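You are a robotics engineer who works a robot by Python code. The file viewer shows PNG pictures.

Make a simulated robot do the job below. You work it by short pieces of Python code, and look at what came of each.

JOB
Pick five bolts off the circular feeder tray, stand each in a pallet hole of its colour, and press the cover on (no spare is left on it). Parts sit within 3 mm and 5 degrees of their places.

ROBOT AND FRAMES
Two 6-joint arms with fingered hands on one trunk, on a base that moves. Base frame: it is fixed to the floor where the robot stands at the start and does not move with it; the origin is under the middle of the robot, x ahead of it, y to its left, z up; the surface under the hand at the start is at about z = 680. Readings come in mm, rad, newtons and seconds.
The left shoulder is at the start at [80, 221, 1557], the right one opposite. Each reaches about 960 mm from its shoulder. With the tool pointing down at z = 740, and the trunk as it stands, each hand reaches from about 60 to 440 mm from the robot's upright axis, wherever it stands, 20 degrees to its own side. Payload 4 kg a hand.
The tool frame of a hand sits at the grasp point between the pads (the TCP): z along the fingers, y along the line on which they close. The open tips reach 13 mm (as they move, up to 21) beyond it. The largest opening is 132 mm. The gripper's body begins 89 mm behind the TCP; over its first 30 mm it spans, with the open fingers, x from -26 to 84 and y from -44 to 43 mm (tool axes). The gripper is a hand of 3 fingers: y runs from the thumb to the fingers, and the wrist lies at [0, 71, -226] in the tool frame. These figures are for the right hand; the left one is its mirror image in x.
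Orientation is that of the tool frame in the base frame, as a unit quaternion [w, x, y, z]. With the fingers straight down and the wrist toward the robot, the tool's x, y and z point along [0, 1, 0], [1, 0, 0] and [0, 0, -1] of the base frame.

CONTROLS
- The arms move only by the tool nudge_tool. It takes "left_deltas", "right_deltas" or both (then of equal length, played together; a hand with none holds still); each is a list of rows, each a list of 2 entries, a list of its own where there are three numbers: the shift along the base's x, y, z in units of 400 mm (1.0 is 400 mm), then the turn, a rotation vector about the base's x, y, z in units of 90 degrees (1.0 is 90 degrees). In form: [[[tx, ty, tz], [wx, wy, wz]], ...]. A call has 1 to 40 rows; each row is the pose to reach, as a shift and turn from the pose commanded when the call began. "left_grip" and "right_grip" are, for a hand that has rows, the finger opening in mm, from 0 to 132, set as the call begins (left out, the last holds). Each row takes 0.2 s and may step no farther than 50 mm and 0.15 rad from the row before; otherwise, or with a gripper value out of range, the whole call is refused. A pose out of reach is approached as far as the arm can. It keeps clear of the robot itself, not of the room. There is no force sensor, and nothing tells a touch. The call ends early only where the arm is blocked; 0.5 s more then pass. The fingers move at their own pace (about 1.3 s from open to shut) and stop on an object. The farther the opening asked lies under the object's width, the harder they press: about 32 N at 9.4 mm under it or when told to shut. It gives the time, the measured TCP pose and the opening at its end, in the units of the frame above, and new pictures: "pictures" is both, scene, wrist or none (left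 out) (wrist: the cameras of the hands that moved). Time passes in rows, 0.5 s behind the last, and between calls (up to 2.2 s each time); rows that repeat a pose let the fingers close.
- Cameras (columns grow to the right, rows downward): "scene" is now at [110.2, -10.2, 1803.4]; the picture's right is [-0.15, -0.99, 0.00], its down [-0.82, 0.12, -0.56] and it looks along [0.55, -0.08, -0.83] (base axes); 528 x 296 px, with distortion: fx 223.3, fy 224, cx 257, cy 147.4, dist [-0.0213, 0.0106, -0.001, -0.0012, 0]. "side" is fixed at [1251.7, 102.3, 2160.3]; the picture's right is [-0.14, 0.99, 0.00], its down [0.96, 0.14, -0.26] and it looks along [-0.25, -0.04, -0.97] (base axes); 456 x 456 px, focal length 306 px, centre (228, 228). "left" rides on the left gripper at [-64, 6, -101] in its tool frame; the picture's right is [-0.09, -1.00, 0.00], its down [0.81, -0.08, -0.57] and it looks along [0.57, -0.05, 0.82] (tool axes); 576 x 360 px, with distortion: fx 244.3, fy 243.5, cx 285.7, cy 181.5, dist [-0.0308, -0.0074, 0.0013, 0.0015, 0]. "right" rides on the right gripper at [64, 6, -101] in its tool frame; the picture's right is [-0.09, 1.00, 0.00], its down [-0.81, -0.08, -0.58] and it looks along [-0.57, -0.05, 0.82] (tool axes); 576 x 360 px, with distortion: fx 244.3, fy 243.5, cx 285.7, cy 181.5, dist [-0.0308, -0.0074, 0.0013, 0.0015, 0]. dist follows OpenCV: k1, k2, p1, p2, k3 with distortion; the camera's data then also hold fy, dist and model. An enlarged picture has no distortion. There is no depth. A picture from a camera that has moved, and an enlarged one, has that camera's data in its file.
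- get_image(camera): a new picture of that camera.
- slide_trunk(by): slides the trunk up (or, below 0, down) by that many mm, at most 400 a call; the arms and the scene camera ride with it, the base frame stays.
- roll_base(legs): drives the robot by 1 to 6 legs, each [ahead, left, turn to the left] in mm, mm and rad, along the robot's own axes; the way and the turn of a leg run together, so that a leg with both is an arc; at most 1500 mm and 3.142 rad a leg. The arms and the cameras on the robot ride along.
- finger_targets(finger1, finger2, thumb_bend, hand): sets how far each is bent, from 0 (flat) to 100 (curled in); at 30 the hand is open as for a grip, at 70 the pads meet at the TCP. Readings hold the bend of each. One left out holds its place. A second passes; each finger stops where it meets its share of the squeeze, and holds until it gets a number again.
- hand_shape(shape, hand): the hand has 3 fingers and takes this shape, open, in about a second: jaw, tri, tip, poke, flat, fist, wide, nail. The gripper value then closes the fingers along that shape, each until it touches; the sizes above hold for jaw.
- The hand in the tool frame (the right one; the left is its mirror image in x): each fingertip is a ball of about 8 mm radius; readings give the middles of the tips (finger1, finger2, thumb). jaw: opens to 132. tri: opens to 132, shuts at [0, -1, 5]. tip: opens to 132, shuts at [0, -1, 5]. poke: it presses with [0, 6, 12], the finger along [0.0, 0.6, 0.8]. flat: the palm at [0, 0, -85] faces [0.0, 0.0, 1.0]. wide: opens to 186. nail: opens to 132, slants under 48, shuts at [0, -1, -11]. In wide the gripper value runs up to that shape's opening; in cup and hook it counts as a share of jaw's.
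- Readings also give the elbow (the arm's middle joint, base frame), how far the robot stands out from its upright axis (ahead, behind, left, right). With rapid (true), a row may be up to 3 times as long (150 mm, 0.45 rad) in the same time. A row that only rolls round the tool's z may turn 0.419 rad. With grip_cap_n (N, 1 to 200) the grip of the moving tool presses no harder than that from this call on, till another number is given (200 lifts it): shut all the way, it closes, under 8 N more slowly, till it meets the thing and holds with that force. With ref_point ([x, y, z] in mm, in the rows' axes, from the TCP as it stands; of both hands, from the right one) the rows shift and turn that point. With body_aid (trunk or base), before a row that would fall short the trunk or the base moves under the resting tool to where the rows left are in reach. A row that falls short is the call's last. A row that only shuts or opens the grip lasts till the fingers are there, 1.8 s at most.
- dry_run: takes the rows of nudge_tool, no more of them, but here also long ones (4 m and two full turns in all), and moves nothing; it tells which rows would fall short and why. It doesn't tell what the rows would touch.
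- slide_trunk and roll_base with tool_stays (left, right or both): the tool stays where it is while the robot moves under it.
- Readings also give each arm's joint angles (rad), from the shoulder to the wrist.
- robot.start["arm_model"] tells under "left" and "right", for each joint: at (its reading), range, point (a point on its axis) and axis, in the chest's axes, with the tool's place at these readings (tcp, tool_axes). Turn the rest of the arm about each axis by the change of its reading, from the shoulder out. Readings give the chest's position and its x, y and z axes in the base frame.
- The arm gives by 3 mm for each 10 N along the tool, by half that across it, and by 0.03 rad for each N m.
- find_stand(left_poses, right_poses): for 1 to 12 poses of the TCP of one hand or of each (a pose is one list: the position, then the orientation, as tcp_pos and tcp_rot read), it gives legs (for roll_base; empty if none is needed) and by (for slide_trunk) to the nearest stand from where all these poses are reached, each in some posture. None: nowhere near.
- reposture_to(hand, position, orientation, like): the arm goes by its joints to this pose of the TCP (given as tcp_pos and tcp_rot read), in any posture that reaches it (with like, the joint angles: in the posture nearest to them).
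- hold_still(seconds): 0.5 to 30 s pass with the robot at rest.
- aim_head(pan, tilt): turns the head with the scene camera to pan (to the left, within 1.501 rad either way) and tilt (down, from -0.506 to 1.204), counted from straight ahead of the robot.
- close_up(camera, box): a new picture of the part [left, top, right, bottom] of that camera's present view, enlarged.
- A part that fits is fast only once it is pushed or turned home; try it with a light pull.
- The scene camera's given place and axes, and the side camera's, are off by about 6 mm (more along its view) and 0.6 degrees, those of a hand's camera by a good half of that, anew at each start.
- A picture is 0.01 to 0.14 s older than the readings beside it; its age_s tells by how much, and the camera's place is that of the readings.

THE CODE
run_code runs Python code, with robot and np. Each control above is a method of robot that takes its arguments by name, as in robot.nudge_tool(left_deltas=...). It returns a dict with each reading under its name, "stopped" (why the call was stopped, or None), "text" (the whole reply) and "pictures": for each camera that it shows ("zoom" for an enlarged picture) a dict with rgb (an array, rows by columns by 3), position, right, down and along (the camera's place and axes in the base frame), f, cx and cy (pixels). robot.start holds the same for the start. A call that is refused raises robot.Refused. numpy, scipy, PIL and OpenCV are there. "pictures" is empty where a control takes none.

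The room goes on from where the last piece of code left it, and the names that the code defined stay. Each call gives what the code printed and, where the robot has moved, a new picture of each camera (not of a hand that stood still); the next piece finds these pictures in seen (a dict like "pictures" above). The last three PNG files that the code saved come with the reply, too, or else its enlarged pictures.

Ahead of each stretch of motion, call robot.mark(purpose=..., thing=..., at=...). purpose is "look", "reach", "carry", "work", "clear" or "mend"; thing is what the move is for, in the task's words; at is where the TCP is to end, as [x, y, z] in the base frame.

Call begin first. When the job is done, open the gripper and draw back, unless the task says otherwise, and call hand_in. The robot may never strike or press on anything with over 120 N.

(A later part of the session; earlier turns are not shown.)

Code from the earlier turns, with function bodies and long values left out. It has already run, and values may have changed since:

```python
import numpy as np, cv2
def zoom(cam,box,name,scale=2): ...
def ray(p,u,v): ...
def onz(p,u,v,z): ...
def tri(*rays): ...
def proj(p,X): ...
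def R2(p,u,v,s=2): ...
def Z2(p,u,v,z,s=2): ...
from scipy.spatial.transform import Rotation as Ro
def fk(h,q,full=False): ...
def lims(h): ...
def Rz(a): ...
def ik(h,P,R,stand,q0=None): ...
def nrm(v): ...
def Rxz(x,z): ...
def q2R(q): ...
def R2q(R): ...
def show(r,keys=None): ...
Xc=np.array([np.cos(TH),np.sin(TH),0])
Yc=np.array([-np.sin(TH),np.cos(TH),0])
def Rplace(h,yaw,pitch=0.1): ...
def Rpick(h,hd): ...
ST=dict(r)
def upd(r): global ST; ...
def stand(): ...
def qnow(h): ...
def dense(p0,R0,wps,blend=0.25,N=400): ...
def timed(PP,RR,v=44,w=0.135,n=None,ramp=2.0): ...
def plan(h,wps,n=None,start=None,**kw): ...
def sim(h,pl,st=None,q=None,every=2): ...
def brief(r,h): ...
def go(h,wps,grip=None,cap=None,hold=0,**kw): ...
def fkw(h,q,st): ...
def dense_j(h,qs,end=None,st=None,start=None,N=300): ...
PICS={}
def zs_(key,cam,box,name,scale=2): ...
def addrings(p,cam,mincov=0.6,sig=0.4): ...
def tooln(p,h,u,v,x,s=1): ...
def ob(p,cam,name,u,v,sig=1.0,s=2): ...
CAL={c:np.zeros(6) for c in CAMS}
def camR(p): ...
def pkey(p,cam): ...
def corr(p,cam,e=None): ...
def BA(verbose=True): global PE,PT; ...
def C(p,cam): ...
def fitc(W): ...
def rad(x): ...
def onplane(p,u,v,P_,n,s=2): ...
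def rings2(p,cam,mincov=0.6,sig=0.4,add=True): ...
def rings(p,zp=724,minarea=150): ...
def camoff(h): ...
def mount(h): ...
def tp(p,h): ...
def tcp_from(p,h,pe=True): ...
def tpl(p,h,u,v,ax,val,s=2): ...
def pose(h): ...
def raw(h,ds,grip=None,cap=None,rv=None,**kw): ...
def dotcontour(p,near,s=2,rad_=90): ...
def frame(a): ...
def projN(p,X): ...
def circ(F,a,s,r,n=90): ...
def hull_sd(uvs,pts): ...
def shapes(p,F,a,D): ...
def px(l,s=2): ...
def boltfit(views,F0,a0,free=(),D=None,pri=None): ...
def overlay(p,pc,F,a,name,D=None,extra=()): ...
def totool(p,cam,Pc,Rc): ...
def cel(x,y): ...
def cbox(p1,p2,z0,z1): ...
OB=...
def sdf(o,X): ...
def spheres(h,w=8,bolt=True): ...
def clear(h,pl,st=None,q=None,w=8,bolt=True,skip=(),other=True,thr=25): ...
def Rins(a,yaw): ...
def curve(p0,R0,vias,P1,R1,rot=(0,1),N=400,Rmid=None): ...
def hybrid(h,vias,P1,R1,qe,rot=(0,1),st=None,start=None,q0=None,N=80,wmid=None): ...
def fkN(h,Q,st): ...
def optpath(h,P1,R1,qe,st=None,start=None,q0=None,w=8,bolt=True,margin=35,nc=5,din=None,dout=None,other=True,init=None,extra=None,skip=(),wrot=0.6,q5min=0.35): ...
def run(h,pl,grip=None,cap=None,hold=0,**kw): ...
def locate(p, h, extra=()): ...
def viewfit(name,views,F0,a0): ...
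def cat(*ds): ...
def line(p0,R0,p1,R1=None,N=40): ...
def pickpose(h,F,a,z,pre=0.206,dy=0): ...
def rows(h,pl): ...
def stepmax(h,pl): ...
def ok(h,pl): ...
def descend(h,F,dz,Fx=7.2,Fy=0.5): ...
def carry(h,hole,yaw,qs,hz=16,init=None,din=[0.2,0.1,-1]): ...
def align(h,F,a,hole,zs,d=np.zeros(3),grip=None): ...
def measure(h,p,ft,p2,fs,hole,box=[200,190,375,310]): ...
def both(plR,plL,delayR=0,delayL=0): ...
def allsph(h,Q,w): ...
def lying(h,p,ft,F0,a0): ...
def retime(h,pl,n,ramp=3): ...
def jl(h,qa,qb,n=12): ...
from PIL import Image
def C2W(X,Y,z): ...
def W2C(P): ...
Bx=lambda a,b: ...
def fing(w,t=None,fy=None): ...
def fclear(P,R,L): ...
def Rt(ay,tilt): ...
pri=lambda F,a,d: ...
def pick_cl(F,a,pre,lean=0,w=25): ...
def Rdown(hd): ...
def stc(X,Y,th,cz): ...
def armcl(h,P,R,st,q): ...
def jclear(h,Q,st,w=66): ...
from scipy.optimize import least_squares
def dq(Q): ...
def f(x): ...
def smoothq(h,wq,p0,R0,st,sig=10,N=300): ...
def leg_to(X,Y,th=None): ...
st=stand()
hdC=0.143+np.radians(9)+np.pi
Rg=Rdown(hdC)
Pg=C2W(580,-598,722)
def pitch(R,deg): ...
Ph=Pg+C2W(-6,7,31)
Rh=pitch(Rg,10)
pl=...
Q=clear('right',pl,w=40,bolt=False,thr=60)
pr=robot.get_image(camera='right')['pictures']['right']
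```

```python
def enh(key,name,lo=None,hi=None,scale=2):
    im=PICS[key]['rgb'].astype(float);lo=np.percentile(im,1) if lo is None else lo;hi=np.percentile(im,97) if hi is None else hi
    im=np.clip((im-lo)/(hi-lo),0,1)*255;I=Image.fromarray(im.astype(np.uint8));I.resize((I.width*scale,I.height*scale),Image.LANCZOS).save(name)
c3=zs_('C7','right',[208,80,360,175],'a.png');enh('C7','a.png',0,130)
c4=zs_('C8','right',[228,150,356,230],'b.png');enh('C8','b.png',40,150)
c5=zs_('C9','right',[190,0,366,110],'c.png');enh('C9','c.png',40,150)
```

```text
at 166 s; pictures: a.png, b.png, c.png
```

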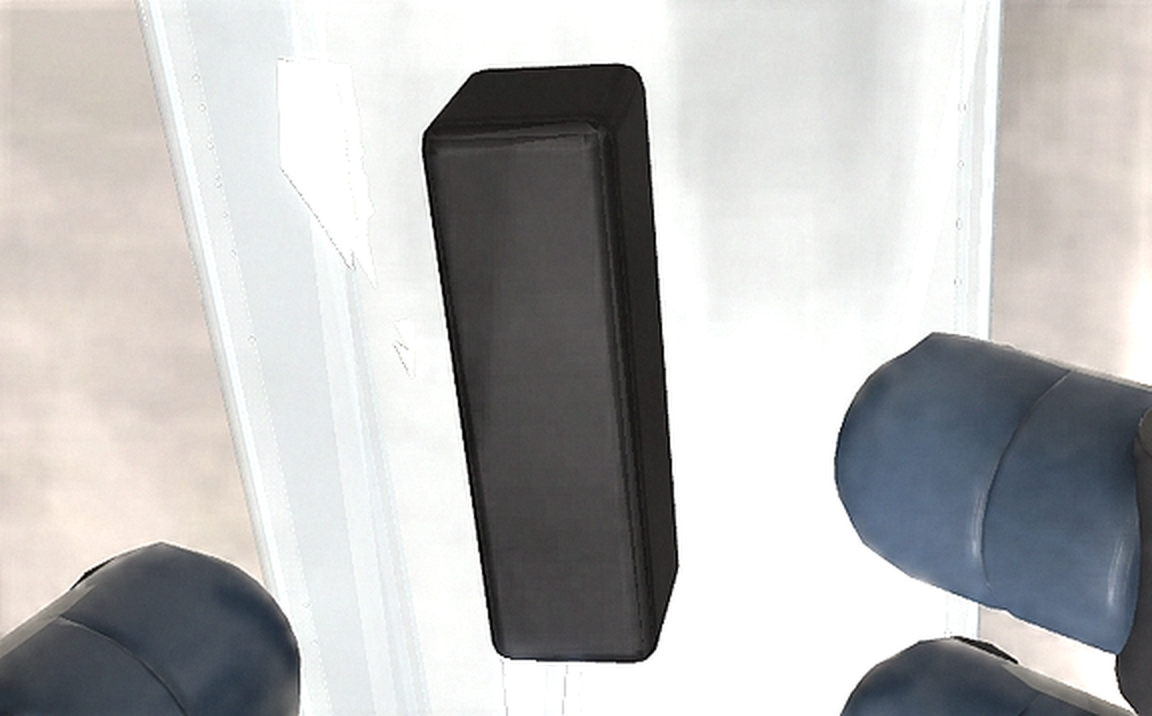

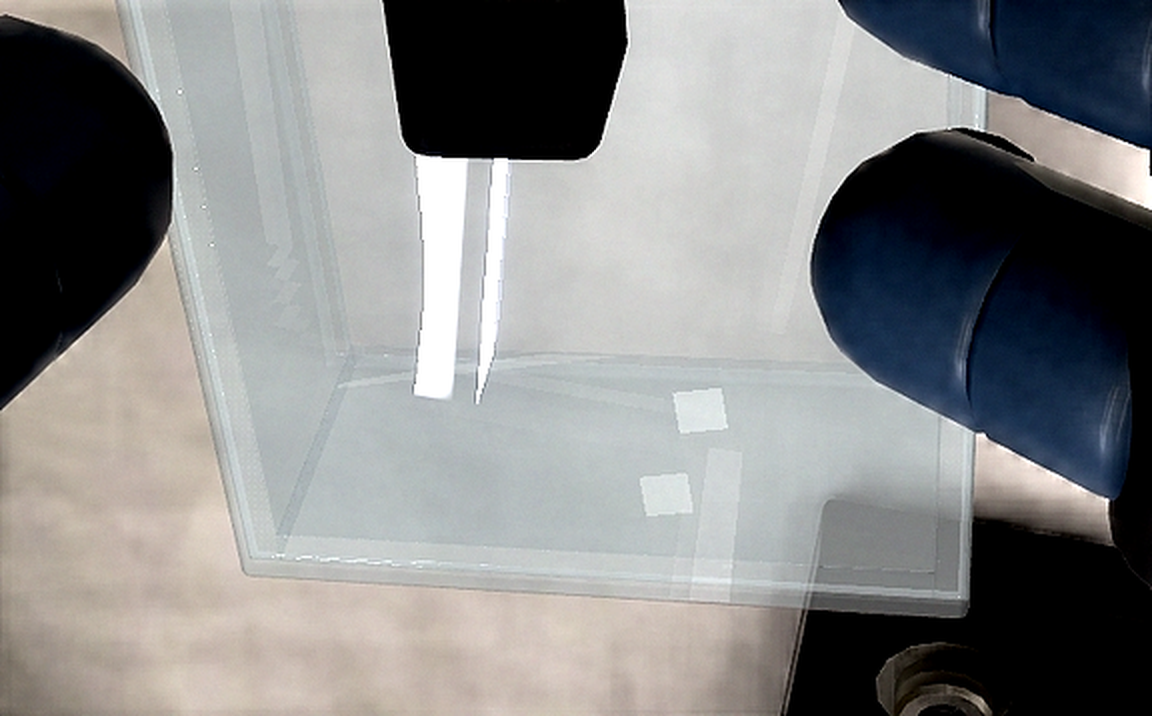

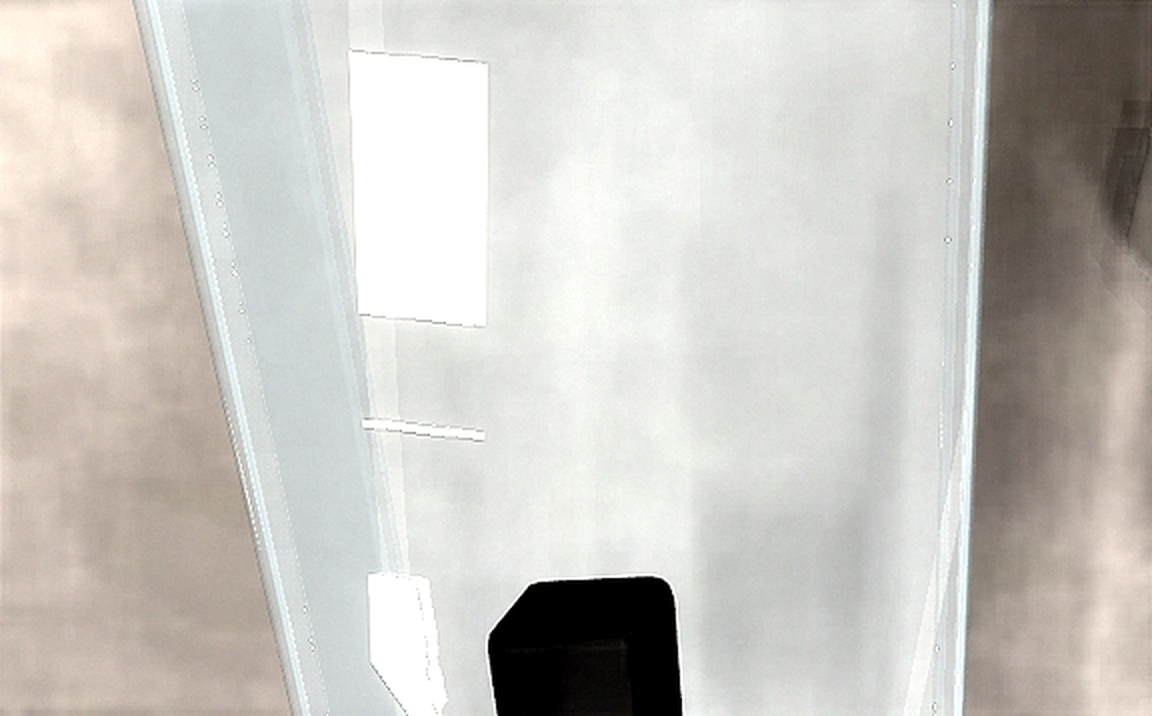

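```python
SG=np.array([[a,b,c] for a in(-.5,.5) for b in(-.5,.5) for c in(0,1)])
def covpts(c,R,D):
    # cover frame: origin at the middle of its top face, x across, y along, z up
    body=SG*[D['W'],D['L'],-D['H']];kn=SG*[D['w'],D['l'],D['h']]
    return dict(body=body@R.T+c,knob=kn@R.T+c)
def projN(p,X): return np.array([proj(p,x) for x in X])
VW=[('C7','right',dict(knob=[(423,150),(445,320),(470,490),(491,640),(520,660),(630,662),(665,610),(676,540),(662,320),(647,110),(600,64),(500,70),(448,103)]),0),
('C8','right',dict(body=[(120,10),(185,300),(238,550),(300,579),(600,597),(930,616),(970,560),(975,450),(987,110)]),0),
('C9','right',dict(body=[(133,0),(205,330),(285,700),(992,10),(978,400),(967,700)]),0),
('C2','right',dict(knob=[(30,177),(100,177),(150,228),(220,350),(205,386),(155,393),(60,288),(115,372)],body=[(303,82),(410,305),(515,528),(488,556),(300,583),(420,576),(10,262),(120,418),(230,577)]),1),
('C1','scene',dict(body=[(330,269),(490,218),(512,243),(335,376),(420,347),(495,321),(322,350)],knob=[(400,274),(440,261),(451,268),(405,298),(445,286),(390,290)]),2)]
keys=['W','L','H','w','l','h']
def f(x):
    D=dict(zip(keys,x[4:10]));S=covpts(x[:3],Rz(x[3]/100),D);o=[];off=np.r_[0,0,0,x[10:16]].reshape(3,3)
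    for k,cam,ft,g in VW:
        p=corr(PICS[k],cam,CAL[cam])
        for nm,pts in ft.items():
            o.append(hull_sd(projN(p,S[nm]+off[g]),px(pts)))
    o.append(x[10:16]/2.5)
    return np.concatenate(o)
x0=np.r_[C2W(580,-598,712),(0.143+np.radians(9))*100,64,154,32,12,43,18,np.zeros(6)]
s=least_squares(f,x0,jac=lambda x:np.array([(f(x+0.03*e)-f(x-0.03*e))/0.06 for e in np.eye(len(x))]).T,max_nfev=40)
print(W2C(s.x[:3]),np.degrees(s.x[3]/100-0.143),dict(zip(keys,s.x[4:10].round(1))),s.x[10:],np.sqrt((s.fun**2).mean()));print(s.fun.round(1))
print(np.sqrt(np.diag(np.linalg.inv(s.jac.T@s.jac)))*0.6)
```

```text
[ 579.8  -600.44  713.16] 9.016262858938735 {'W': np.float64(63.8), 'L': np.float64(152.5), 'H': np.float64(31.6), 'w': np.float64(12.8), 'l': np.float64(41.9), 'h': np.float64(15.8)} [-1.08 -0.22  0.3   0.65  1.43 -0.41] 0.7431457580686109
[ 0.2 -0.9 -0.6 -0.8  0.5  0.6  0.6  0.6 -0.3 -0.3 -0.   0.6  0.4  1.1
  1.1 -0.3 -0.1 -0.2  0.1 -0.  -0.4  0.2  0.5 -0.4 -1.7  0.  -0.5 -0.9
 -1.2 -1.1  1.1  2.8 -1.2 -1.5  0.7 -0.2 -0.7 -0.2  1.1 -0.4  0.2  0.2
  1.1  1.4  0.9  0.3  0.6  0.6 -0.2  0.   0.4  0.3 -0.1 -0.1 -0.1  0.6
  0.1 -0.1 -0.4 -0.1  0.1  0.3  0.6 -0.2]
[0.06 0.32 0.67 0.06 0.32 0.75 0.37 0.1  0.24 0.18 0.98 0.23 0.56 0.65
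 0.62 1.34]
at 166 s; pictures: none, as the robot has not moved
```

```python
CD=dict(zip(keys,s.x[4:10]));cc=s.x[:3].copy();hdC=s.x[3]/100+np.pi
Rg=Rdown(hdC);Pg=cc+C2W(0,0.8,15.0)
OB.pop('cover');OB.pop('knob')
p0,R0=pose('right');PP,RR=line(p0,R0,Pg,Rg);u=np.linspace(0,1,len(PP))
PP[:,:2]=p0[:2]+(Pg-p0)[:2]*(1-(1-u)**1.8)[:,None]
pl=timed(PP,RR,n=5);Q=clear('right',pl,w=36,bolt=False,thr=30)
if ok('right',pl):
    r=run('right',pl)
    c3=zs_('C10','right',[200,80,376,230],'a.png');enh('C10','a.png',0,150)
```

```text
rows 5 ikerr 0.0 maxdq [0.01 0.04 0.05 0.05 0.04 0.04] qend [ 0.08 -0.09  1.43  0.25 -0.68  2.75]
{'pan3': (16.3, 1, 3), 'pan4': (10.5, 3, 3), 'btn2': (28.1, 2, 3), 'shelf': (13.3, 4, 20), 'leg': (29.6, 4, 21)}
every row is in reach
stopped None t 167.4
right [660.7, -509.9, 727.5] [0.0, 0.806, -0.592, 0.002] w 37.3 [[11.1, 26.7, 4.9], [-12.0, 25.7, 5.3], [0.0, -27.5, 4.4]] [59.0, 59.0, 59.0] q [0.077, -0.084, 0.0, 1.431, 0.248, -0.677, 2.754]
base [151.8, -342.1, 0.134] chest [152.5, -340.9, 1443.2]
camtcp [ 661.12 -509.71  727.35] target [ 659.33 -510.89  728.16]
at 167 s; pictures: scene, right, side, a.png
```

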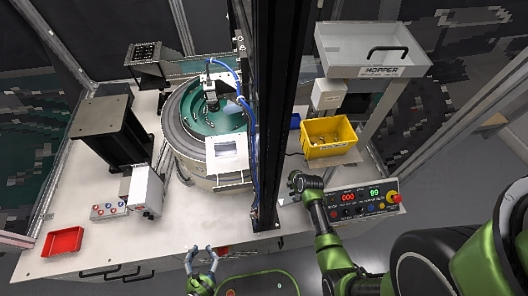

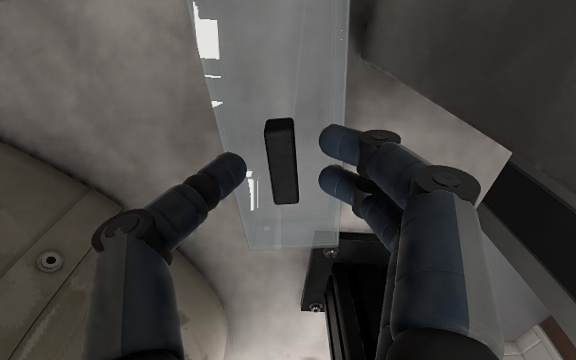

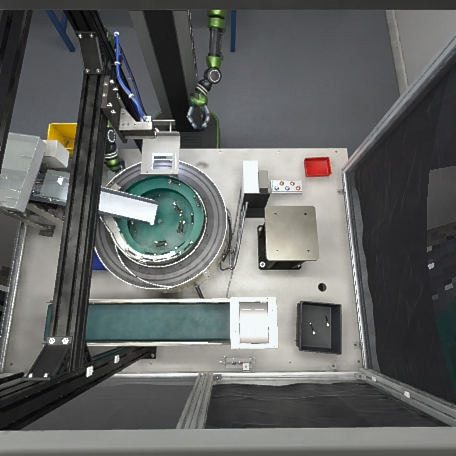

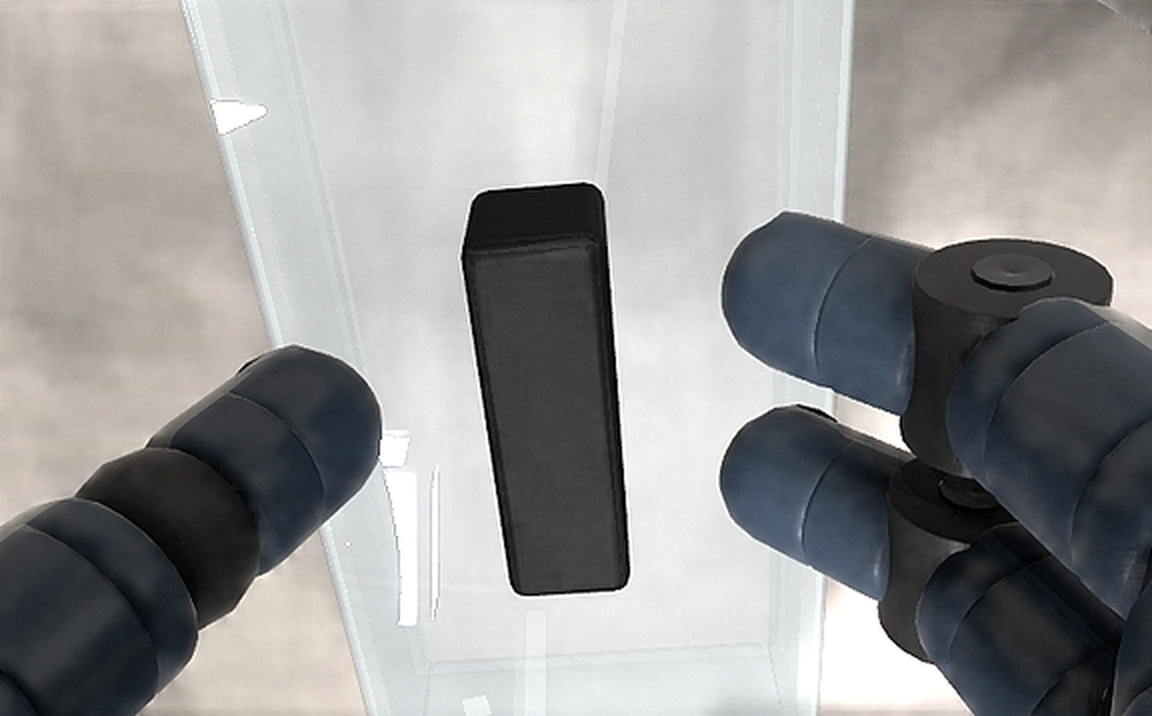

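```python
def covfit(views,c0,R0,pri=None,D=None):
    D=D or CD
    def un(x): return x[:3],Ro.from_rotvec(x[3:]/100).as_matrix()@R0
    def f(x):
        c,R=un(x);S=covpts(c,R,D);o=[]
        for p,ft in views:
            for nm,pts in ft.items():o.append(hull_sd(projN(p,S[nm]),px(pts)))
        if pri:o.append(pri(c,R,x))
        return np.concatenate(o)
    s=least_squares(f,np.r_[c0,0,0,0],jac=lambda x:np.array([(f(x+0.03*e)-f(x-0.03*e))/0.06 for e in np.eye(len(x))]).T,max_nfev=40)
    sd=np.sqrt(np.diag(np.linalg.inv(s.jac.T@s.jac)))*0.6
    return (*un(s.x),s.x[3:]/100,np.sqrt((s.fun**2).mean()),sd)
RT0=np.array([[0,1,0],[1,0,0],[0,0,-1.]])  # cover axes in the tool frame
ftC=dict(knob=[(463,275),(480,400),(497,510),(508,575),(535,596),(605,591),(630,560),(620,400),(607,220),(575,183),(500,190),(466,220)],body=[(181,5),(225,170),(272,335),(330,550),(370,700),(857,10),(848,210),(825,590),(818,700)])
c,R,rv,e,sd=covfit([(tp(PICS['C10'],'right'),ftC)],np.array([0,0,15.]),RT0);print(c,np.degrees(rv),e,sd)
c,R,rv,e,sd=covfit([(tp(PICS['C10'],'right'),ftC)],np.array([0,0,15.]),RT0,pri=lambda c,R,x:x[3:5]*2);print(c,np.degrees(rv),e,sd)
```

```text
[ 0.53  0.78 14.6 ] [-1.69  0.97 -0.14] 1.2042312654891294 [0.11 0.04 0.15 0.31 0.45 0.13]
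[ 0.46  0.76 14.66] [-0.81  0.26 -0.16] 1.4771416332644123 [0.11 0.04 0.15 0.21 0.25 0.12]
at 167 s; pictures: none, as the robot has not moved
```

```python
r=raw('right',[[0,0,0]]*4,grip=0,cap=18)
c3=zs_('C11','right',[200,80,376,230],'a.png');enh('C11','a.png',0,150)
# spheres of the cover in the tool frame
EX=np.array([(x,y,z,6) for x in np.linspace(-71,71,7) for y in(-26.5,26.5) for z in(20,41)]+[(x,0,z,6) for x in(-71,71) for z in(20,41)],float)
st=stand();p0,R0=pose('right');print(W2C(p0),qnow('right'))
for yaw in(30,45,60,75):
    for X,Y,z in[(350,-570,790),(345,-575,850)]:
        q,e,pts=ik('right',C2W(X,Y,z),Rdown(hdC+np.radians(yaw)),st,[0.1,-0.7,2.1,0.5,-0.9,1.9]);print(yaw,z,q,round(e,1),W2C(pts[2]))
```

```text
stopped None t 169.2
right [660.6, -509.4, 727.5] [0.0, 0.806, -0.592, 0.002] w 10.4 [[12.5, 14.1, 5.1], [-12.5, 13.6, 5.6], [0.0, -11.7, 4.7]] [67.0, 67.0, 67.0] q [0.077, -0.082, 0.0, 1.431, 0.248, -0.679, 2.756]
base [151.8, -342.1, 0.134] chest [152.4, -340.9, 1443.1]
camtcp [ 660.98 -509.16  727.39]
[ 581.68 -598.16  727.39] [ 0.08 -0.08  1.43  0.25 -0.68  2.76]
30 790 [ 0.28 -0.68  2.03  0.67 -1.02  1.91] 0.0 [ -17.26 -522.43 1127.16]
30 850 [ 0.33 -0.73  2.23  0.64 -1.17  1.96] 0.0 [ -29.06 -506.76 1138.18]
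45 790 [ 0.34 -0.64  2.01  0.71 -1.24  1.66] 0.0 [  -0.23 -515.07 1118.6 ]
45 850 [ 0.39 -0.68  2.21  0.69 -1.39  1.72] 0.0 [ -10.43 -500.95 1127.69]
60 790 [ 0.36 -0.59  1.99  0.7  -1.44  1.46] 0.0 [  15.6  -517.48 1109.88]
60 850 [ 0.4  -0.63  2.19  0.7  -1.59  1.53] 0.0 [   6.12 -505.33 1117.27]
75 790 [ 0.34 -0.54  1.97  0.67 -1.62  1.29] 0.0 [  29.89 -525.36 1101.87]
75 850 [ 0.38 -0.58  2.16  0.68 -1.77  1.36] 0.0 [  20.66 -515.12 1107.9 ]
at 169 s; pictures: scene, right, side, a.png
```

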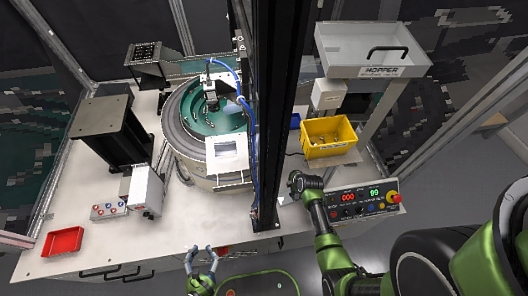

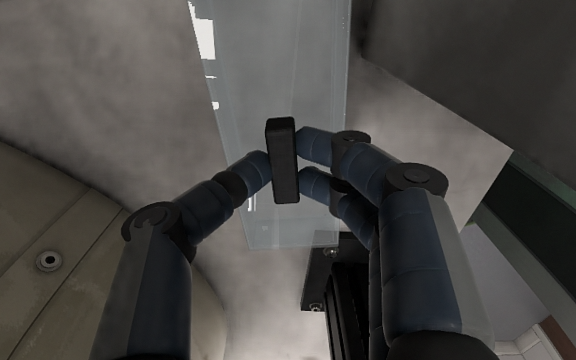

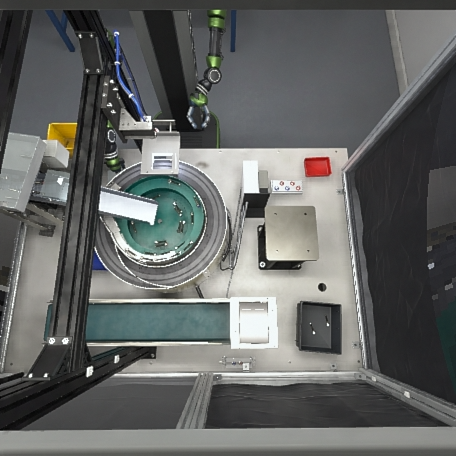

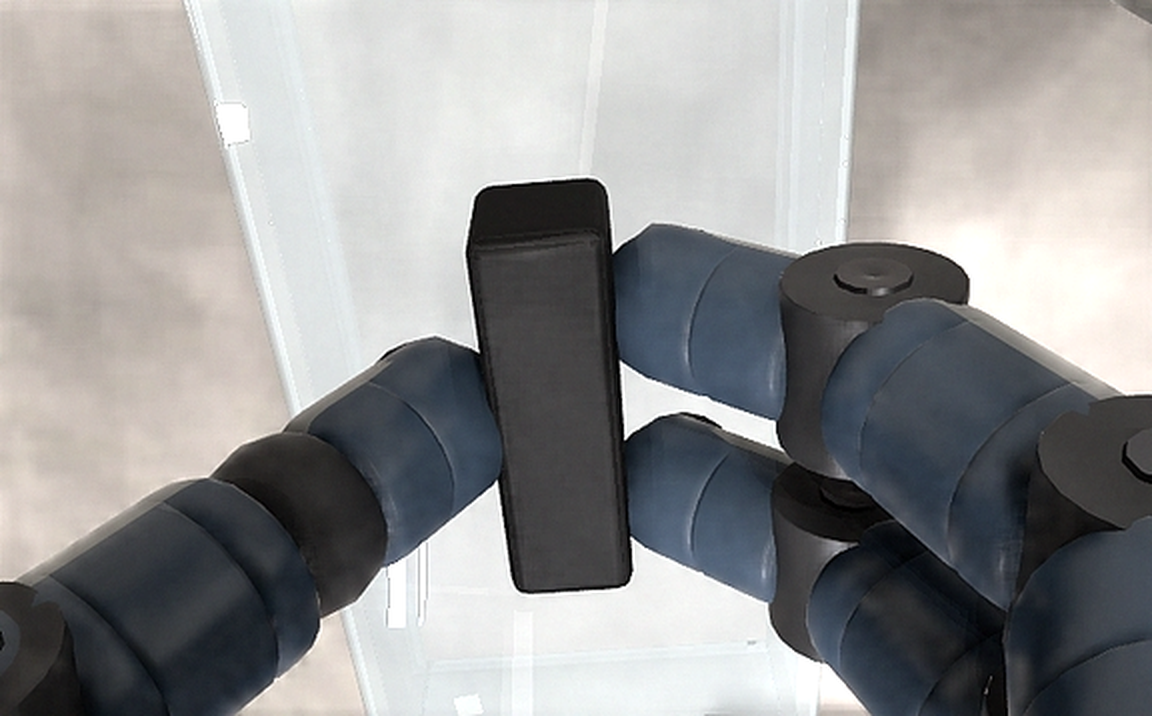

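```python
from scipy.interpolate import BSpline
def cartopt(h,wp,hd0,L,st,elb,margin=24,nc=6,skip=(),wt=3.0,ramp=260):
    # wp rows: Xc,Yc,z,yaw,pitch,roll (deg); first and last are fixed
    wp=np.array(wp,float);n=nc+2;kn=np.r_[0,0,0,np.linspace(0,1,n-2),1,1,1];N=61;u=np.linspace(0,1,N);Bm=BSpline.design_matrix(u,kn,3).toarray();gv=np.array([kn[i+1:i+4].mean() for i in range(n)])
    sc=np.array([1,1,1,3,3,3]);dd=np.r_[0,np.cumsum(np.linalg.norm(np.diff(wp*sc,axis=0),axis=1))];dd/=dd[-1]
    C0=np.array([np.interp(gv,dd,wp[:,k]) for k in range(6)]).T;obs=[o for k,o in OB.items() if k not in skip]
    def geo(V):
        P=V[:,:1]*Xc+V[:,1:2]*Yc+V[:,2:3]*[0,0,1];R=(Ro.from_rotvec(np.radians(V[:,3:4])*[0,0,1])*Ro.from_matrix(Rdown(hd0))*Ro.from_rotvec(np.radians(V[:,4:6])@[[1,0,0],[0,1,0]])).as_matrix();return P,R
    def dist(V):
        P,R=geo(V);X=np.einsum('nij,kj->nki',R,L[:,:3])+P[:,None];W=R@np.array([0,71,-226.])+P;fa=elb-W;fa/=np.linalg.norm(fa,axis=1)[:,None]
        X=np.concatenate([X]+[(W+fa*t)[:,None] for t in(60,120)],1);rr=np.r_[L[:,3],48,42]
        return np.min([sdf(o,X.reshape(-1,3)) for o in obs],0).reshape(len(V),-1)-rr
    de=dist(wp[[0,-1]]);mg=np.minimum(margin,np.minimum(de[0]+u[:,None]*ramp*.5,de[1]+(1-u[:,None])*ramp))
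    def f(x):
        V=Bm@np.r_[wp[:1],x.reshape(nc,6),wp[-1:]];d=dist(V)
        return np.r_[(np.diff(V,axis=0)*sc).ravel(),(np.diff(V,2,axis=0)*sc).ravel()*4,np.maximum(0,mg-d).ravel()*2.5,V[:,4:].ravel()*wt*0.1]
    s=least_squares(f,C0[1:-1].ravel(),max_nfev=60);C=np.r_[wp[:1],s.x.reshape(nc,6),wp[-1:]]
    V=BSpline.design_matrix(np.linspace(0,1,400),kn,3).toarray()@C;P,R=geo(V);print('cost',s.cost);return P,Ro.from_matrix(R),V
Lc=np.r_[spheres('right',12,False),EX];c0=W2C(p0)
P,RR,V=cartopt('right',[[*c0,0,0,0],[580,-570,738,8,0,0],[545,-562,748,55,0,0],[480,-565,770,68,0,0],[400,-570,795,55,0,0],[340,-585,810,30,0,0]],hdC,Lc,st,C2W(60,-540,1095))
u=np.linspace(0,1,400)[:,None];RR=Ro.from_rotvec((Ro.from_matrix(R0)*RR[0].inv()).as_rotvec()*(1-u))*RR
print(V[::25].round(0))
pl=timed(P,RR,v=28,w=0.12,ramp=3)
def cclear(pl,L=None,skip=()):
    L=EX if L is None else L
    for p,R in zip(pl[0],pl[1].as_matrix()):
        X=L[:,:3]@R.T+p;d={k:float((sdf(o,X)-L[:,3]).min()) for k,o in OB.items() if k not in skip};print(W2C(p).round(0),{k:round(v) for k,v in sorted(d.items(),key=lambda t:t[1])[:3]})
cclear(pl);Q=clear('right',pl,w=12,bolt=False,thr=45);ok('right',pl)
```

```text
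cost 2516.8452500408343
[[ 582. -598.  727.    0.    0.    0.]
 [ 579. -588.  750.    8.    7.    8.]
 [ 575. -583.  768.   15.    8.   13.]
 [ 568. -580.  782.   23.    6.   16.]
 [ 561. -579.  793.   31.    4.   17.]
 [ 551. -577.  801.   40.    3.   16.]
 [ 539. -576.  807.   48.    3.   14.]
 [ 525. -573.  811.   54.    4.   11.]
 [ 508. -569.  814.   58.    5.    7.]
 [ 488. -565.  816.   59.    7.    3.]
 [ 464. -561.  818.   58.    8.    1.]
 [ 437. -559.  821.   55.    8.   -1.]
 [ 411. -558.  822.   50.    7.   -2.]
 [ 387. -559.  823.   45.    5.   -2.]
 [ 369. -563.  821.   40.    3.   -1.]
 [ 353. -571.  816.   35.    2.   -1.]]
[ 582. -597.  729.] {'table': 0, 'pan4': 15, 'pplate': 15}
[ 581. -595.  734.] {'table': 2, 'pplate': 15, 'pan4': 17}
[ 580. -590.  744.] {'table': 7, 'pplate': 15, 'pan4': 20}
[ 577. -586.  757.] {'table': 14, 'pplate': 17, 'pan4': 23}
[ 573. -582.  771.] {'pplate': 21, 'table': 24, 'pan4': 25}
[ 568. -580.  783.] {'pan4': 26, 'pplate': 27, 'table': 34}
[ 562. -579.  792.] {'pan4': 25, 'post': 27, 'pplate': 33}
[ 555. -578.  799.] {'post': 22, 'pan4': 25, 'pplate': 39}
[ 547. -577.  804.] {'post': 24, 'pan4': 24, 'pan3': 44}
[ 537. -575.  808.] {'pan4': 24, 'post': 26, 'pan3': 41}
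[ 522. -572.  812.] {'pan4': 23, 'post': 25, 'pan3': 39}
[ 499. -567.  815.] {'pan4': 23, 'post': 25, 'pan3': 37}
[ 472. -562.  817.] {'pan4': 26, 'pan3': 31, 'post': 31}
[ 445. -559.  820.] {'pan3': 26, 'pan4': 28, 'pan2': 34}
[ 418. -558.  822.] {'pan2': 26, 'pan3': 27, 'pan1': 37}
[ 390. -559.  823.] {'pan2': 24, 'pan1': 28, 'btn1': 34}
[ 366. -564.  820.] {'pan1': 24, 'btn1': 25, 'pan2': 40}
[ 351. -573.  815.] {'pan1': 26, 'btn1': 27, 'pan2': 42}
[ 343. -582.  811.] {'pan1': 24, 'btn1': 25, 'pan2': 42}
[ 340. -585.  810.] {'pan1': 21, 'btn1': 25, 'pan2': 43}
rows 20 ikerr 0.0 maxdq [0.05 0.09 0.06 0.1  0.15 0.17] qend [ 0.43 -0.71  2.1   0.68 -1.15  1.81]
{'table': (34.7, 0, 5), 'post': (23.0, 13, 13), 'pan3': (24.8, 0, 3), 'pan4': (13.6, 0, 3), 'btn2': (34.0, 0, 3), 'shelf': (13.9, 0, 20), 'ybin': (36.0, 0, 20), 'leg': (33.1, 0, 21)}
right hand would fall short: row 15, 16, 17, 18, 19, 20 (row 15: the arm would meet the robot's body; short by 22.0 mm and 0.07 rad; no clear posture reaches the last pose from here; it does with the base 100.0 mm ahead and 0.0 to the left; it does with the tool turned by [-0.175, -0.192, 0.0] rad about the base axes; with body_aid the robot looks for a place from which the rows are in reach)
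at 169 s; pictures: scene, side
```

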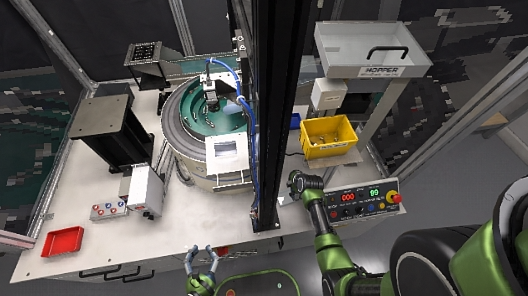

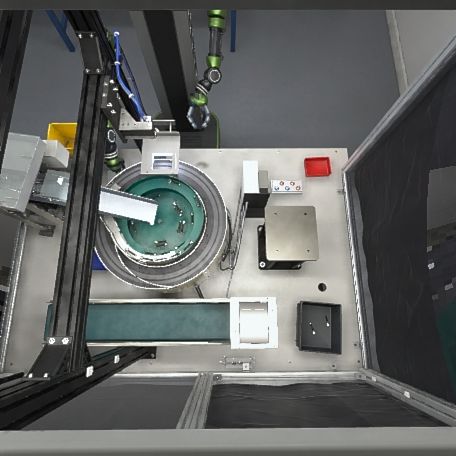

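```python
print(Q[:,[0,1,2]][10:16])
def cartopt(h,wp,hd0,L,st,elb,margin=24,nc=7,skip=(),wt=4.0,ramp=260,q1max=0.14):
    wp=np.array(wp,float);n=nc+2;kn=np.r_[0,0,0,np.linspace(0,1,n-2),1,1,1];N=61;u=np.linspace(0,1,N);Bm=BSpline.design_matrix(u,kn,3).toarray();gv=np.array([kn[i+1:i+4].mean() for i in range(n)])
    sc=np.array([1,1,1,3,3,3]);dd=np.r_[0,np.cumsum(np.linalg.norm(np.diff(wp*sc,axis=0),axis=1))];dd/=dd[-1]
    C0=np.array([np.interp(gv,dd,wp[:,k]) for k in range(6)]).T;obs=[o for k,o in OB.items() if k not in skip]
    sh=np.array([st[0],st[1],0])+Rz(st[2])@[5,-221,0]
    def geo(V):
        P=V[:,:1]*Xc+V[:,1:2]*Yc+V[:,2:3]*[0,0,1];R=(Ro.from_rotvec(np.radians(V[:,3:4])*[0,0,1])*Ro.from_matrix(Rdown(hd0))*Ro.from_rotvec(np.radians(V[:,4:6])@[[1,0,0],[0,1,0]])).as_matrix();return P,R
    def dist(V):
        P,R=geo(V);X=np.einsum('nij,kj->nki',R,L[:,:3])+P[:,None];W=R@np.array([0,71,-226.])+P;fa=elb-W;fa/=np.linalg.norm(fa,axis=1)[:,None]
        X=np.concatenate([X]+[(W+fa*t)[:,None] for t in(60,120)],1);rr=np.r_[L[:,3],48,42];wl=(W-sh)@Rz(st[2])
        return np.min([sdf(o,X.reshape(-1,3)) for o in obs],0).reshape(len(V),-1)-rr,np.arctan2(-wl[:,1],wl[:,0])
    de=dist(wp[[0,-1]])[0];mg=np.minimum(margin,np.minimum(de[0]+u[:,None]*ramp*.5,de[1]+(1-u[:,None])*ramp))
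    def f(x):
        V=Bm@np.r_[wp[:1],x.reshape(nc,6),wp[-1:]];d,q1=dist(V)
        return np.r_[(np.diff(V,axis=0)*sc).ravel(),(np.diff(V,2,axis=0)*sc).ravel()*4,np.maximum(0,mg-d).ravel()*2.5,V[:,4:].ravel()*wt*0.1,np.maximum(0,q1-q1max)*600]
    s=least_squares(f,C0[1:-1].ravel(),max_nfev=60);C=np.r_[wp[:1],s.x.reshape(nc,6),wp[-1:]]
    V=BSpline.design_matrix(np.linspace(0,1,400),kn,3).toarray()@C;P,R=geo(V);print('cost',s.cost);return P,Ro.from_matrix(R),V
res={}
for nm,wp in dict(turn=[[*c0,0,0,0],[580,-570,742,8,0,0],[545,-562,770,50,0,0],[480,-560,810,58,0,0],[400,-555,840,40,0,0],[345,-560,860,12,0,0]],
   lift=[[*c0,0,0,0],[578,-572,750,0,10,8],[572,-570,860,0,14,12],[540,-592,885,5,8,5],[440,-595,885,5,0,0],[350,-580,870,0,0,0]]).items():
    P,RR,V=cartopt('right',wp,hdC,Lc,st,C2W(60,-560,1095));print(nm);print(V[::28].round(0))
    RR=Ro.from_rotvec((Ro.from_matrix(R0)*RR[0].inv()).as_rotvec()*(1-u))*RR
    pl=timed(P,RR,v=28,w=0.12,ramp=3);cclear(pl);Q=clear('right',pl,w=12,bolt=False,thr=45);print(Q[:,0].max());ok('right',pl);res[nm]=pl
```

```text
[[ 0.18 -0.28  1.83]
 [ 0.23 -0.29  1.84]
 [ 0.27 -0.32  1.87]
 [ 0.29 -0.39  1.93]
 [ 0.31 -0.47  1.99]
 [ 0.33 -0.56  2.05]]
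cost 3360.592007271084
turn
[[ 582. -598.  727.    0.    0.    0.]
 [ 579. -586.  752.    8.    8.    6.]
 [ 574. -578.  770.   16.    9.   10.]
 [ 568. -576.  786.   24.    8.   14.]
 [ 560. -578.  799.   33.    6.   16.]
 [ 548. -578.  808.   43.    4.   16.]
 [ 531. -574.  813.   52.    3.   13.]
 [ 510. -568.  818.   57.    3.    8.]
 [ 490. -562.  828.   56.    3.    2.]
 [ 469. -557.  839.   50.    3.   -4.]
 [ 446. -554.  848.   41.    2.   -6.]
 [ 421. -552.  852.   34.    1.   -5.]
 [ 397. -553.  855.   26.    1.   -3.]
 [ 374. -556.  858.   20.    0.   -2.]
 [ 351. -559.  860.   14.    0.   -0.]]
[ 582. -597.  729.] {'table': 0, 'pan4': 15, 'pplate': 15}
[ 581. -594.  735.] {'table': 3, 'pplate': 14, 'pan4': 17}
[ 580. -589.  746.] {'table': 9, 'pplate': 13, 'pan4': 20}
[ 577. -582.  759.] {'pplate': 14, 'table': 18, 'pan4': 24}
[ 573. -577.  773.] {'pplate': 21, 'pan4': 26, 'table': 28}
[ 568. -576.  785.] {'pan4': 28, 'pplate': 29, 'post': 30}
[ 563. -577.  796.] {'post': 25, 'pan4': 28, 'pplate': 39}
[ 556. -578.  804.] {'post': 22, 'pan4': 25, 'pplate': 45}
[ 547. -578.  809.] {'pan4': 24, 'post': 25, 'pan3': 43}
[ 535. -575.  812.] {'pan4': 24, 'post': 26, 'pan3': 40}
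[ 520. -571.  815.] {'pan4': 24, 'post': 25, 'pan3': 38}
[ 499. -564.  823.] {'pan4': 23, 'post': 24, 'pan3': 37}
[ 480. -559.  833.] {'pan4': 22, 'post': 24, 'pan3': 30}
[ 464. -556.  841.] {'pan4': 22, 'pan3': 23, 'post': 27}
[ 445. -554.  848.] {'pan3': 22, 'pan2': 28, 'post': 31}
[ 425. -552.  852.] {'pan2': 28, 'pan3': 31, 'btn2': 34}
[ 404. -553.  855.] {'btn1': 34, 'pan2': 38, 'pan3': 44}
[ 381. -555.  857.] {'btn1': 35, 'pan2': 49, 'pan3': 53}
[ 361. -558.  859.] {'btn1': 43, 'pan2': 54, 'btn2': 63}
[ 349. -560.  860.] {'btn1': 46, 'pan2': 63, 'pan1': 66}
[ 345. -560.  860.] {'btn1': 47, 'pan2': 66, 'pan1': 67}
rows 21 ikerr 0.0 maxdq [0.04 0.09 0.07 0.08 0.14 0.14] qend [ 0.04 -0.79  2.27  0.35 -0.86  2.59]
{'table': (34.9, 0, 5), 'post': (20.4, 12, 13), 'pan3': (24.6, 0, 3), 'pan4': (13.5, 0, 3), 'btn2': (33.8, 0, 3), 'shelf': (13.9, 0, 20), 'ybin': (36.0, 0, 20), 'leg': (32.8, 0, 21)}
0.19306947359079799
every row is in reach
cost 3358.311630014543
lift
[[ 582. -598.  727.    0.    0.    0.]
 [ 587. -589.  748.   -0.    9.    2.]
 [ 586. -581.  767.    1.   13.    3.]
 [ 584. -575.  787.    1.   15.    5.]
 [ 582. -571.  812.    3.   17.    7.]
 [ 577. -571.  839.    3.   21.    9.]
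 [ 567. -572.  865.    3.   26.   11.]
 [ 549. -577.  885.    3.   27.   12.]
 [ 523. -584.  893.    1.   23.   11.]
 [ 493. -590.  894.    0.   15.    8.]
 [ 463. -592.  893.   -1.    8.    5.]
 [ 436. -589.  892.   -1.    5.    3.]
 [ 409. -586.  888.   -0.    3.    2.]
 [ 383. -583.  881.   -0.    1.    1.]
 [ 357. -581.  872.   -0.    0.    0.]]
[ 582. -597.  729.] {'table': 0, 'pplate': 15, 'pan4': 15}
[ 584. -595.  736.] {'table': 5, 'pplate': 14, 'pan4': 18}
[ 587. -589.  749.] {'pplate': 14, 'table': 15, 'pan4': 23}
[ 585. -578.  774.] {'pplate': 26, 'pan4': 26, 'post': 33}
[ 583. -573.  800.] {'pan4': 28, 'post': 29, 'pplate': 47}
[ 580. -571.  826.] {'pan4': 27, 'post': 27, 'feeder': 55}
[ 573. -571.  852.] {'pan4': 24, 'post': 25, 'btn2': 51}
[ 560. -574.  875.] {'pan4': 22, 'post': 23, 'btn2': 50}
[ 539. -580.  890.] {'post': 24, 'pan4': 24, 'btn2': 38}
[ 514. -586.  894.] {'post': 24, 'pan4': 26, 'btn2': 28}
[ 492. -590.  894.] {'post': 26, 'btn2': 26, 'pan4': 35}
[ 466. -592.  893.] {'btn2': 25, 'post': 28, 'pan4': 33}
[ 440. -590.  892.] {'post': 26, 'btn2': 27, 'pan4': 40}
[ 414. -586.  889.] {'btn2': 24, 'post': 37, 'pan3': 49}
[ 388. -583.  883.] {'btn2': 38, 'btn1': 48, 'post': 59}
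[ 367. -582.  876.] {'btn1': 41, 'btn2': 56, 'pan2': 66}
[ 354. -580.  871.] {'btn1': 40, 'btn2': 69, 'pan2': 71}
[ 350. -580.  870.] {'btn1': 41, 'btn2': 73, 'pan2': 74}
rows 18 ikerr 0.0 maxdq [0.04 0.07 0.1  0.06 0.15 0.05] qend [ 0.09 -0.79  2.3   0.22 -0.85  2.79]
{'table': (35.0, 0, 5), 'post': (23.8, 6, 18), 'pan3': (25.0, 0, 3), 'pan4': (13.6, 0, 3), 'btn2': (34.1, 0, 3), 'shelf': (14.2, 0, 20), 'ybin': (36.3, 0, 20), 'leg': (32.0, 0, 21)}
0.09363506559095588
every row is in reach
at 169 s; pictures: scene, side
```

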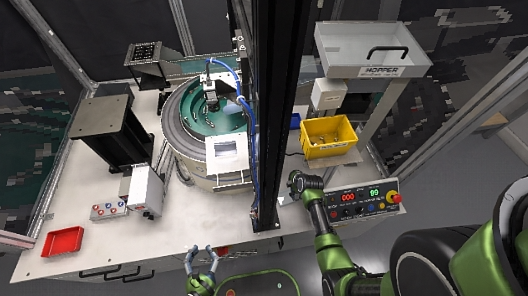

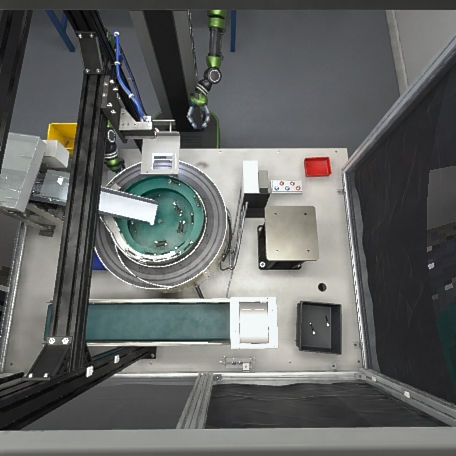

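```python
pl=res['turn']
robot.mark(purpose='carry',thing='cover',at=C2W(648.9,234.5,753).round(1).tolist())
r=run('right',pl)
c3=zs_('C12','right',[200,80,376,230],'a.png');enh('C12','a.png',0,150)
```

```text
stopped None t 174.0
right [419.1, -504.3, 862.9] [0.002, 0.864, -0.504, 0.0] w 9.9 [[12.5, 14.1, 5.1], [-12.5, 13.6, 5.6], [-0.2, -12.4, 2.8]] [67.0, 67.0, 67.0] q [0.028, -0.789, 0.0, 2.286, 0.337, -0.871, 2.599]
base [151.8, -342.1, 0.134] chest [151.5, -341.7, 1443.0]
camtcp [ 420.16 -504.76  862.23] target [ 421.29 -505.12  860.  ]
at 174 s; pictures: scene, right, side, a.png
```

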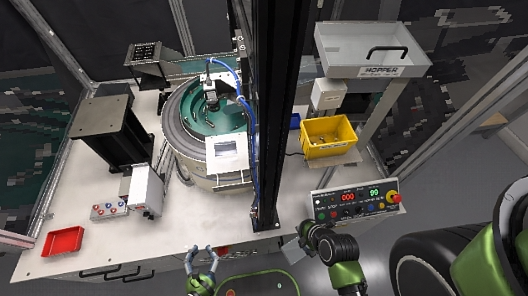

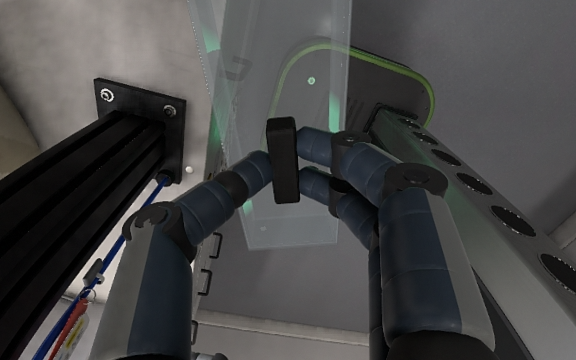

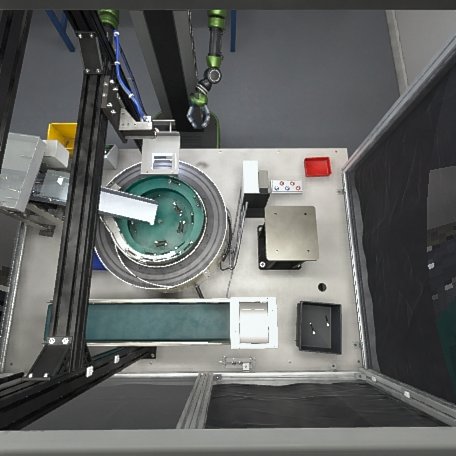

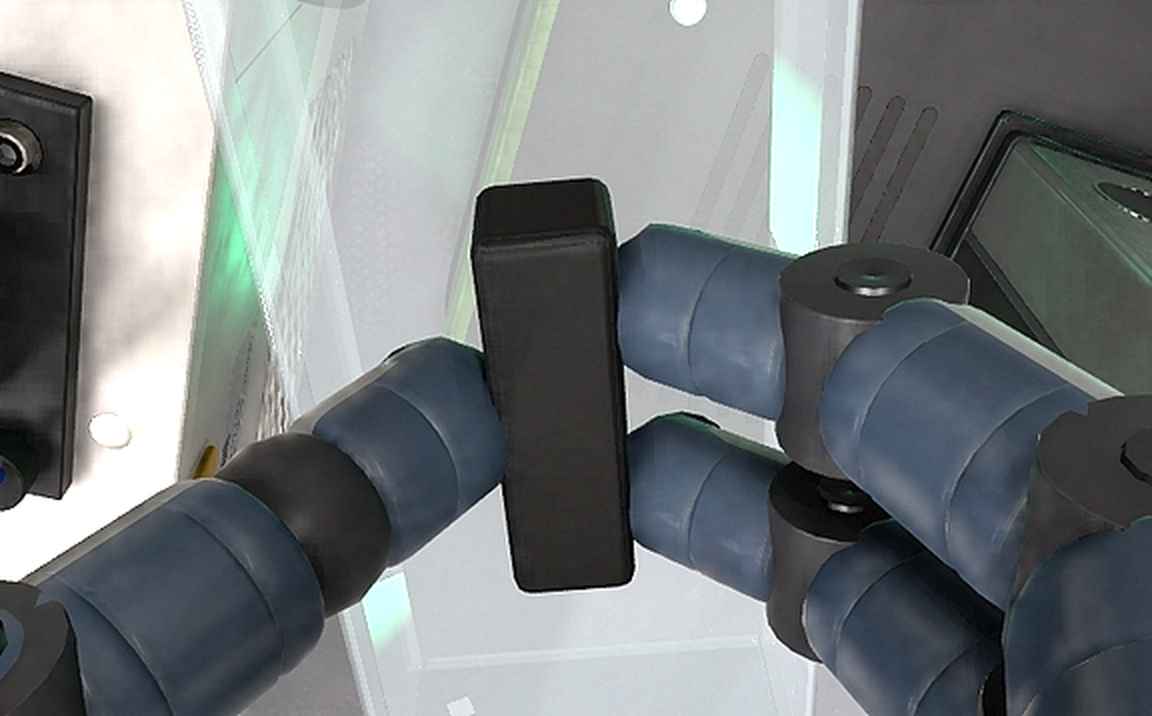

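```python
print(leg_to(104,540),ST['stands out'])
r=upd(robot.roll_base(legs=[leg_to(104,540)]));brief(r,'right');print(W2C([*stand()[:2],0]))
ps=robot.get_image(camera='scene')['pictures']['scene'];Image.fromarray(ps['rgb']).resize((1056,592),Image.LANCZOS).save('s.png');PICS['D0s']=ps
print(proj(ps,C2W(649,234.5,714)))
```

```text
[-5.598988950050269, 900.2277169593169, 0.0] [302.0, 290.0, 306.0, 294.0]
stopped None t 178.9
right [299.3, 351.2, 861.2] [0.001, 0.865, -0.502, 0.0] w 10.0 [[11.7, 12.4, 3.5], [-12.5, 13.6, 5.6], [-0.1, -11.5, 4.1]] [67.0, 67.0, 67.0] q [0.03, -0.789, 0.0, 2.285, 0.337, -0.871, 2.597]
base [30.8, 514.6, 0.138] chest [29.1, 511.9, 1442.8]
[103.82 504.96   0.  ]
[295.96 179.78]
at 179 s; pictures: scene, right, left, side, s.png
```

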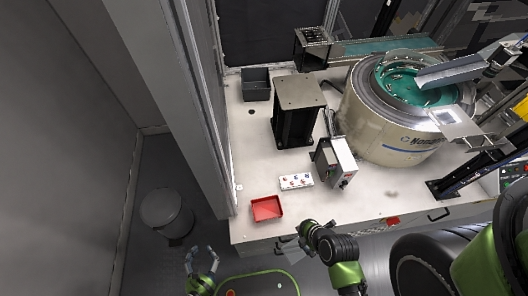

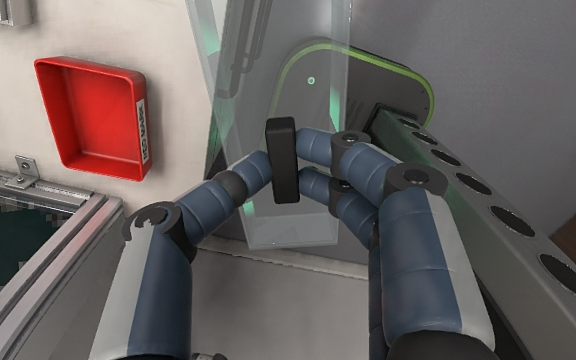

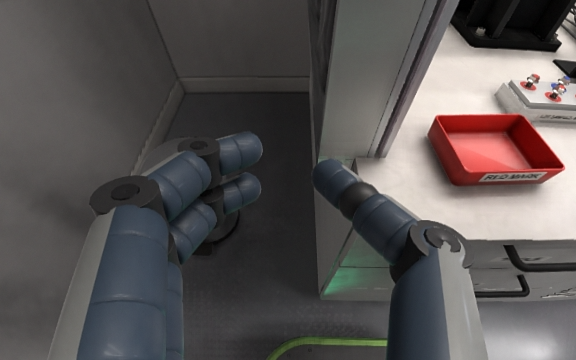

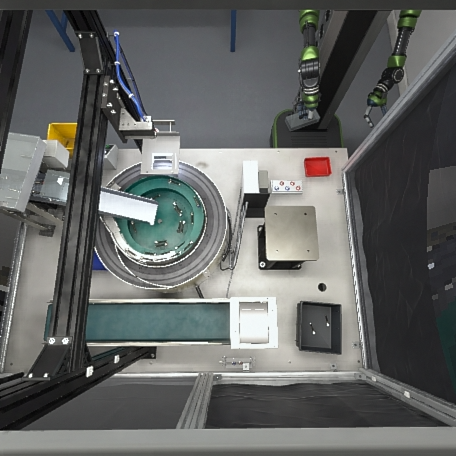

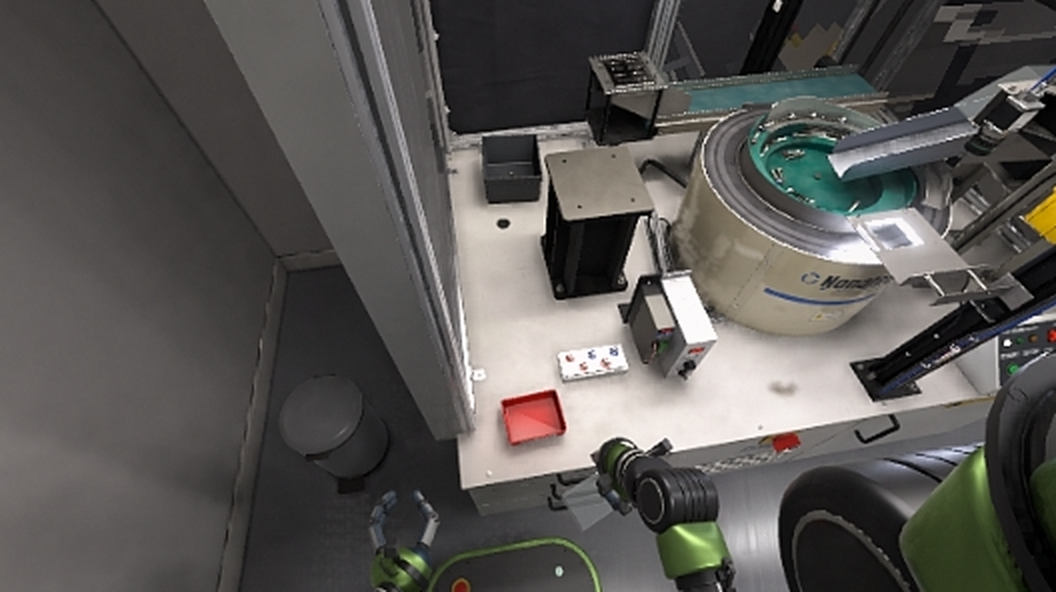

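```python
st=stand();PALC=C2W(648.9,234.5,705.8)
Rp=Rdown(0.143+np.pi)
for z in(800,752,740):
    q,e,pts=ik('right',np.r_[PALC[:2],z],Rp,st,[0.2,0.07,1.33,0.2,-0.75,2.85]);print(z,q,e)
d1=zs_('D1','scene',[271,165,321,195],'c.png');d2=zs_('D2','right',[176,0,384,130],'a.png');enh('D2','a.png',20,190);d3=zs_('D3','right',[200,140,384,255],'b.png');enh('D3','b.png',20,190)
```

```text
800 [ 0.12  0.05  1.5   0.11 -0.86  2.97] 3.1805300812180843e-12
752 [ 0.12  0.08  1.32  0.12 -0.71  2.95] 5.64527331666977e-10
740 [ 0.12  0.09  1.27  0.13 -0.67  2.94] 3.6694589405794004e-11
at 179 s; pictures: c.png, a.png, b.png
```

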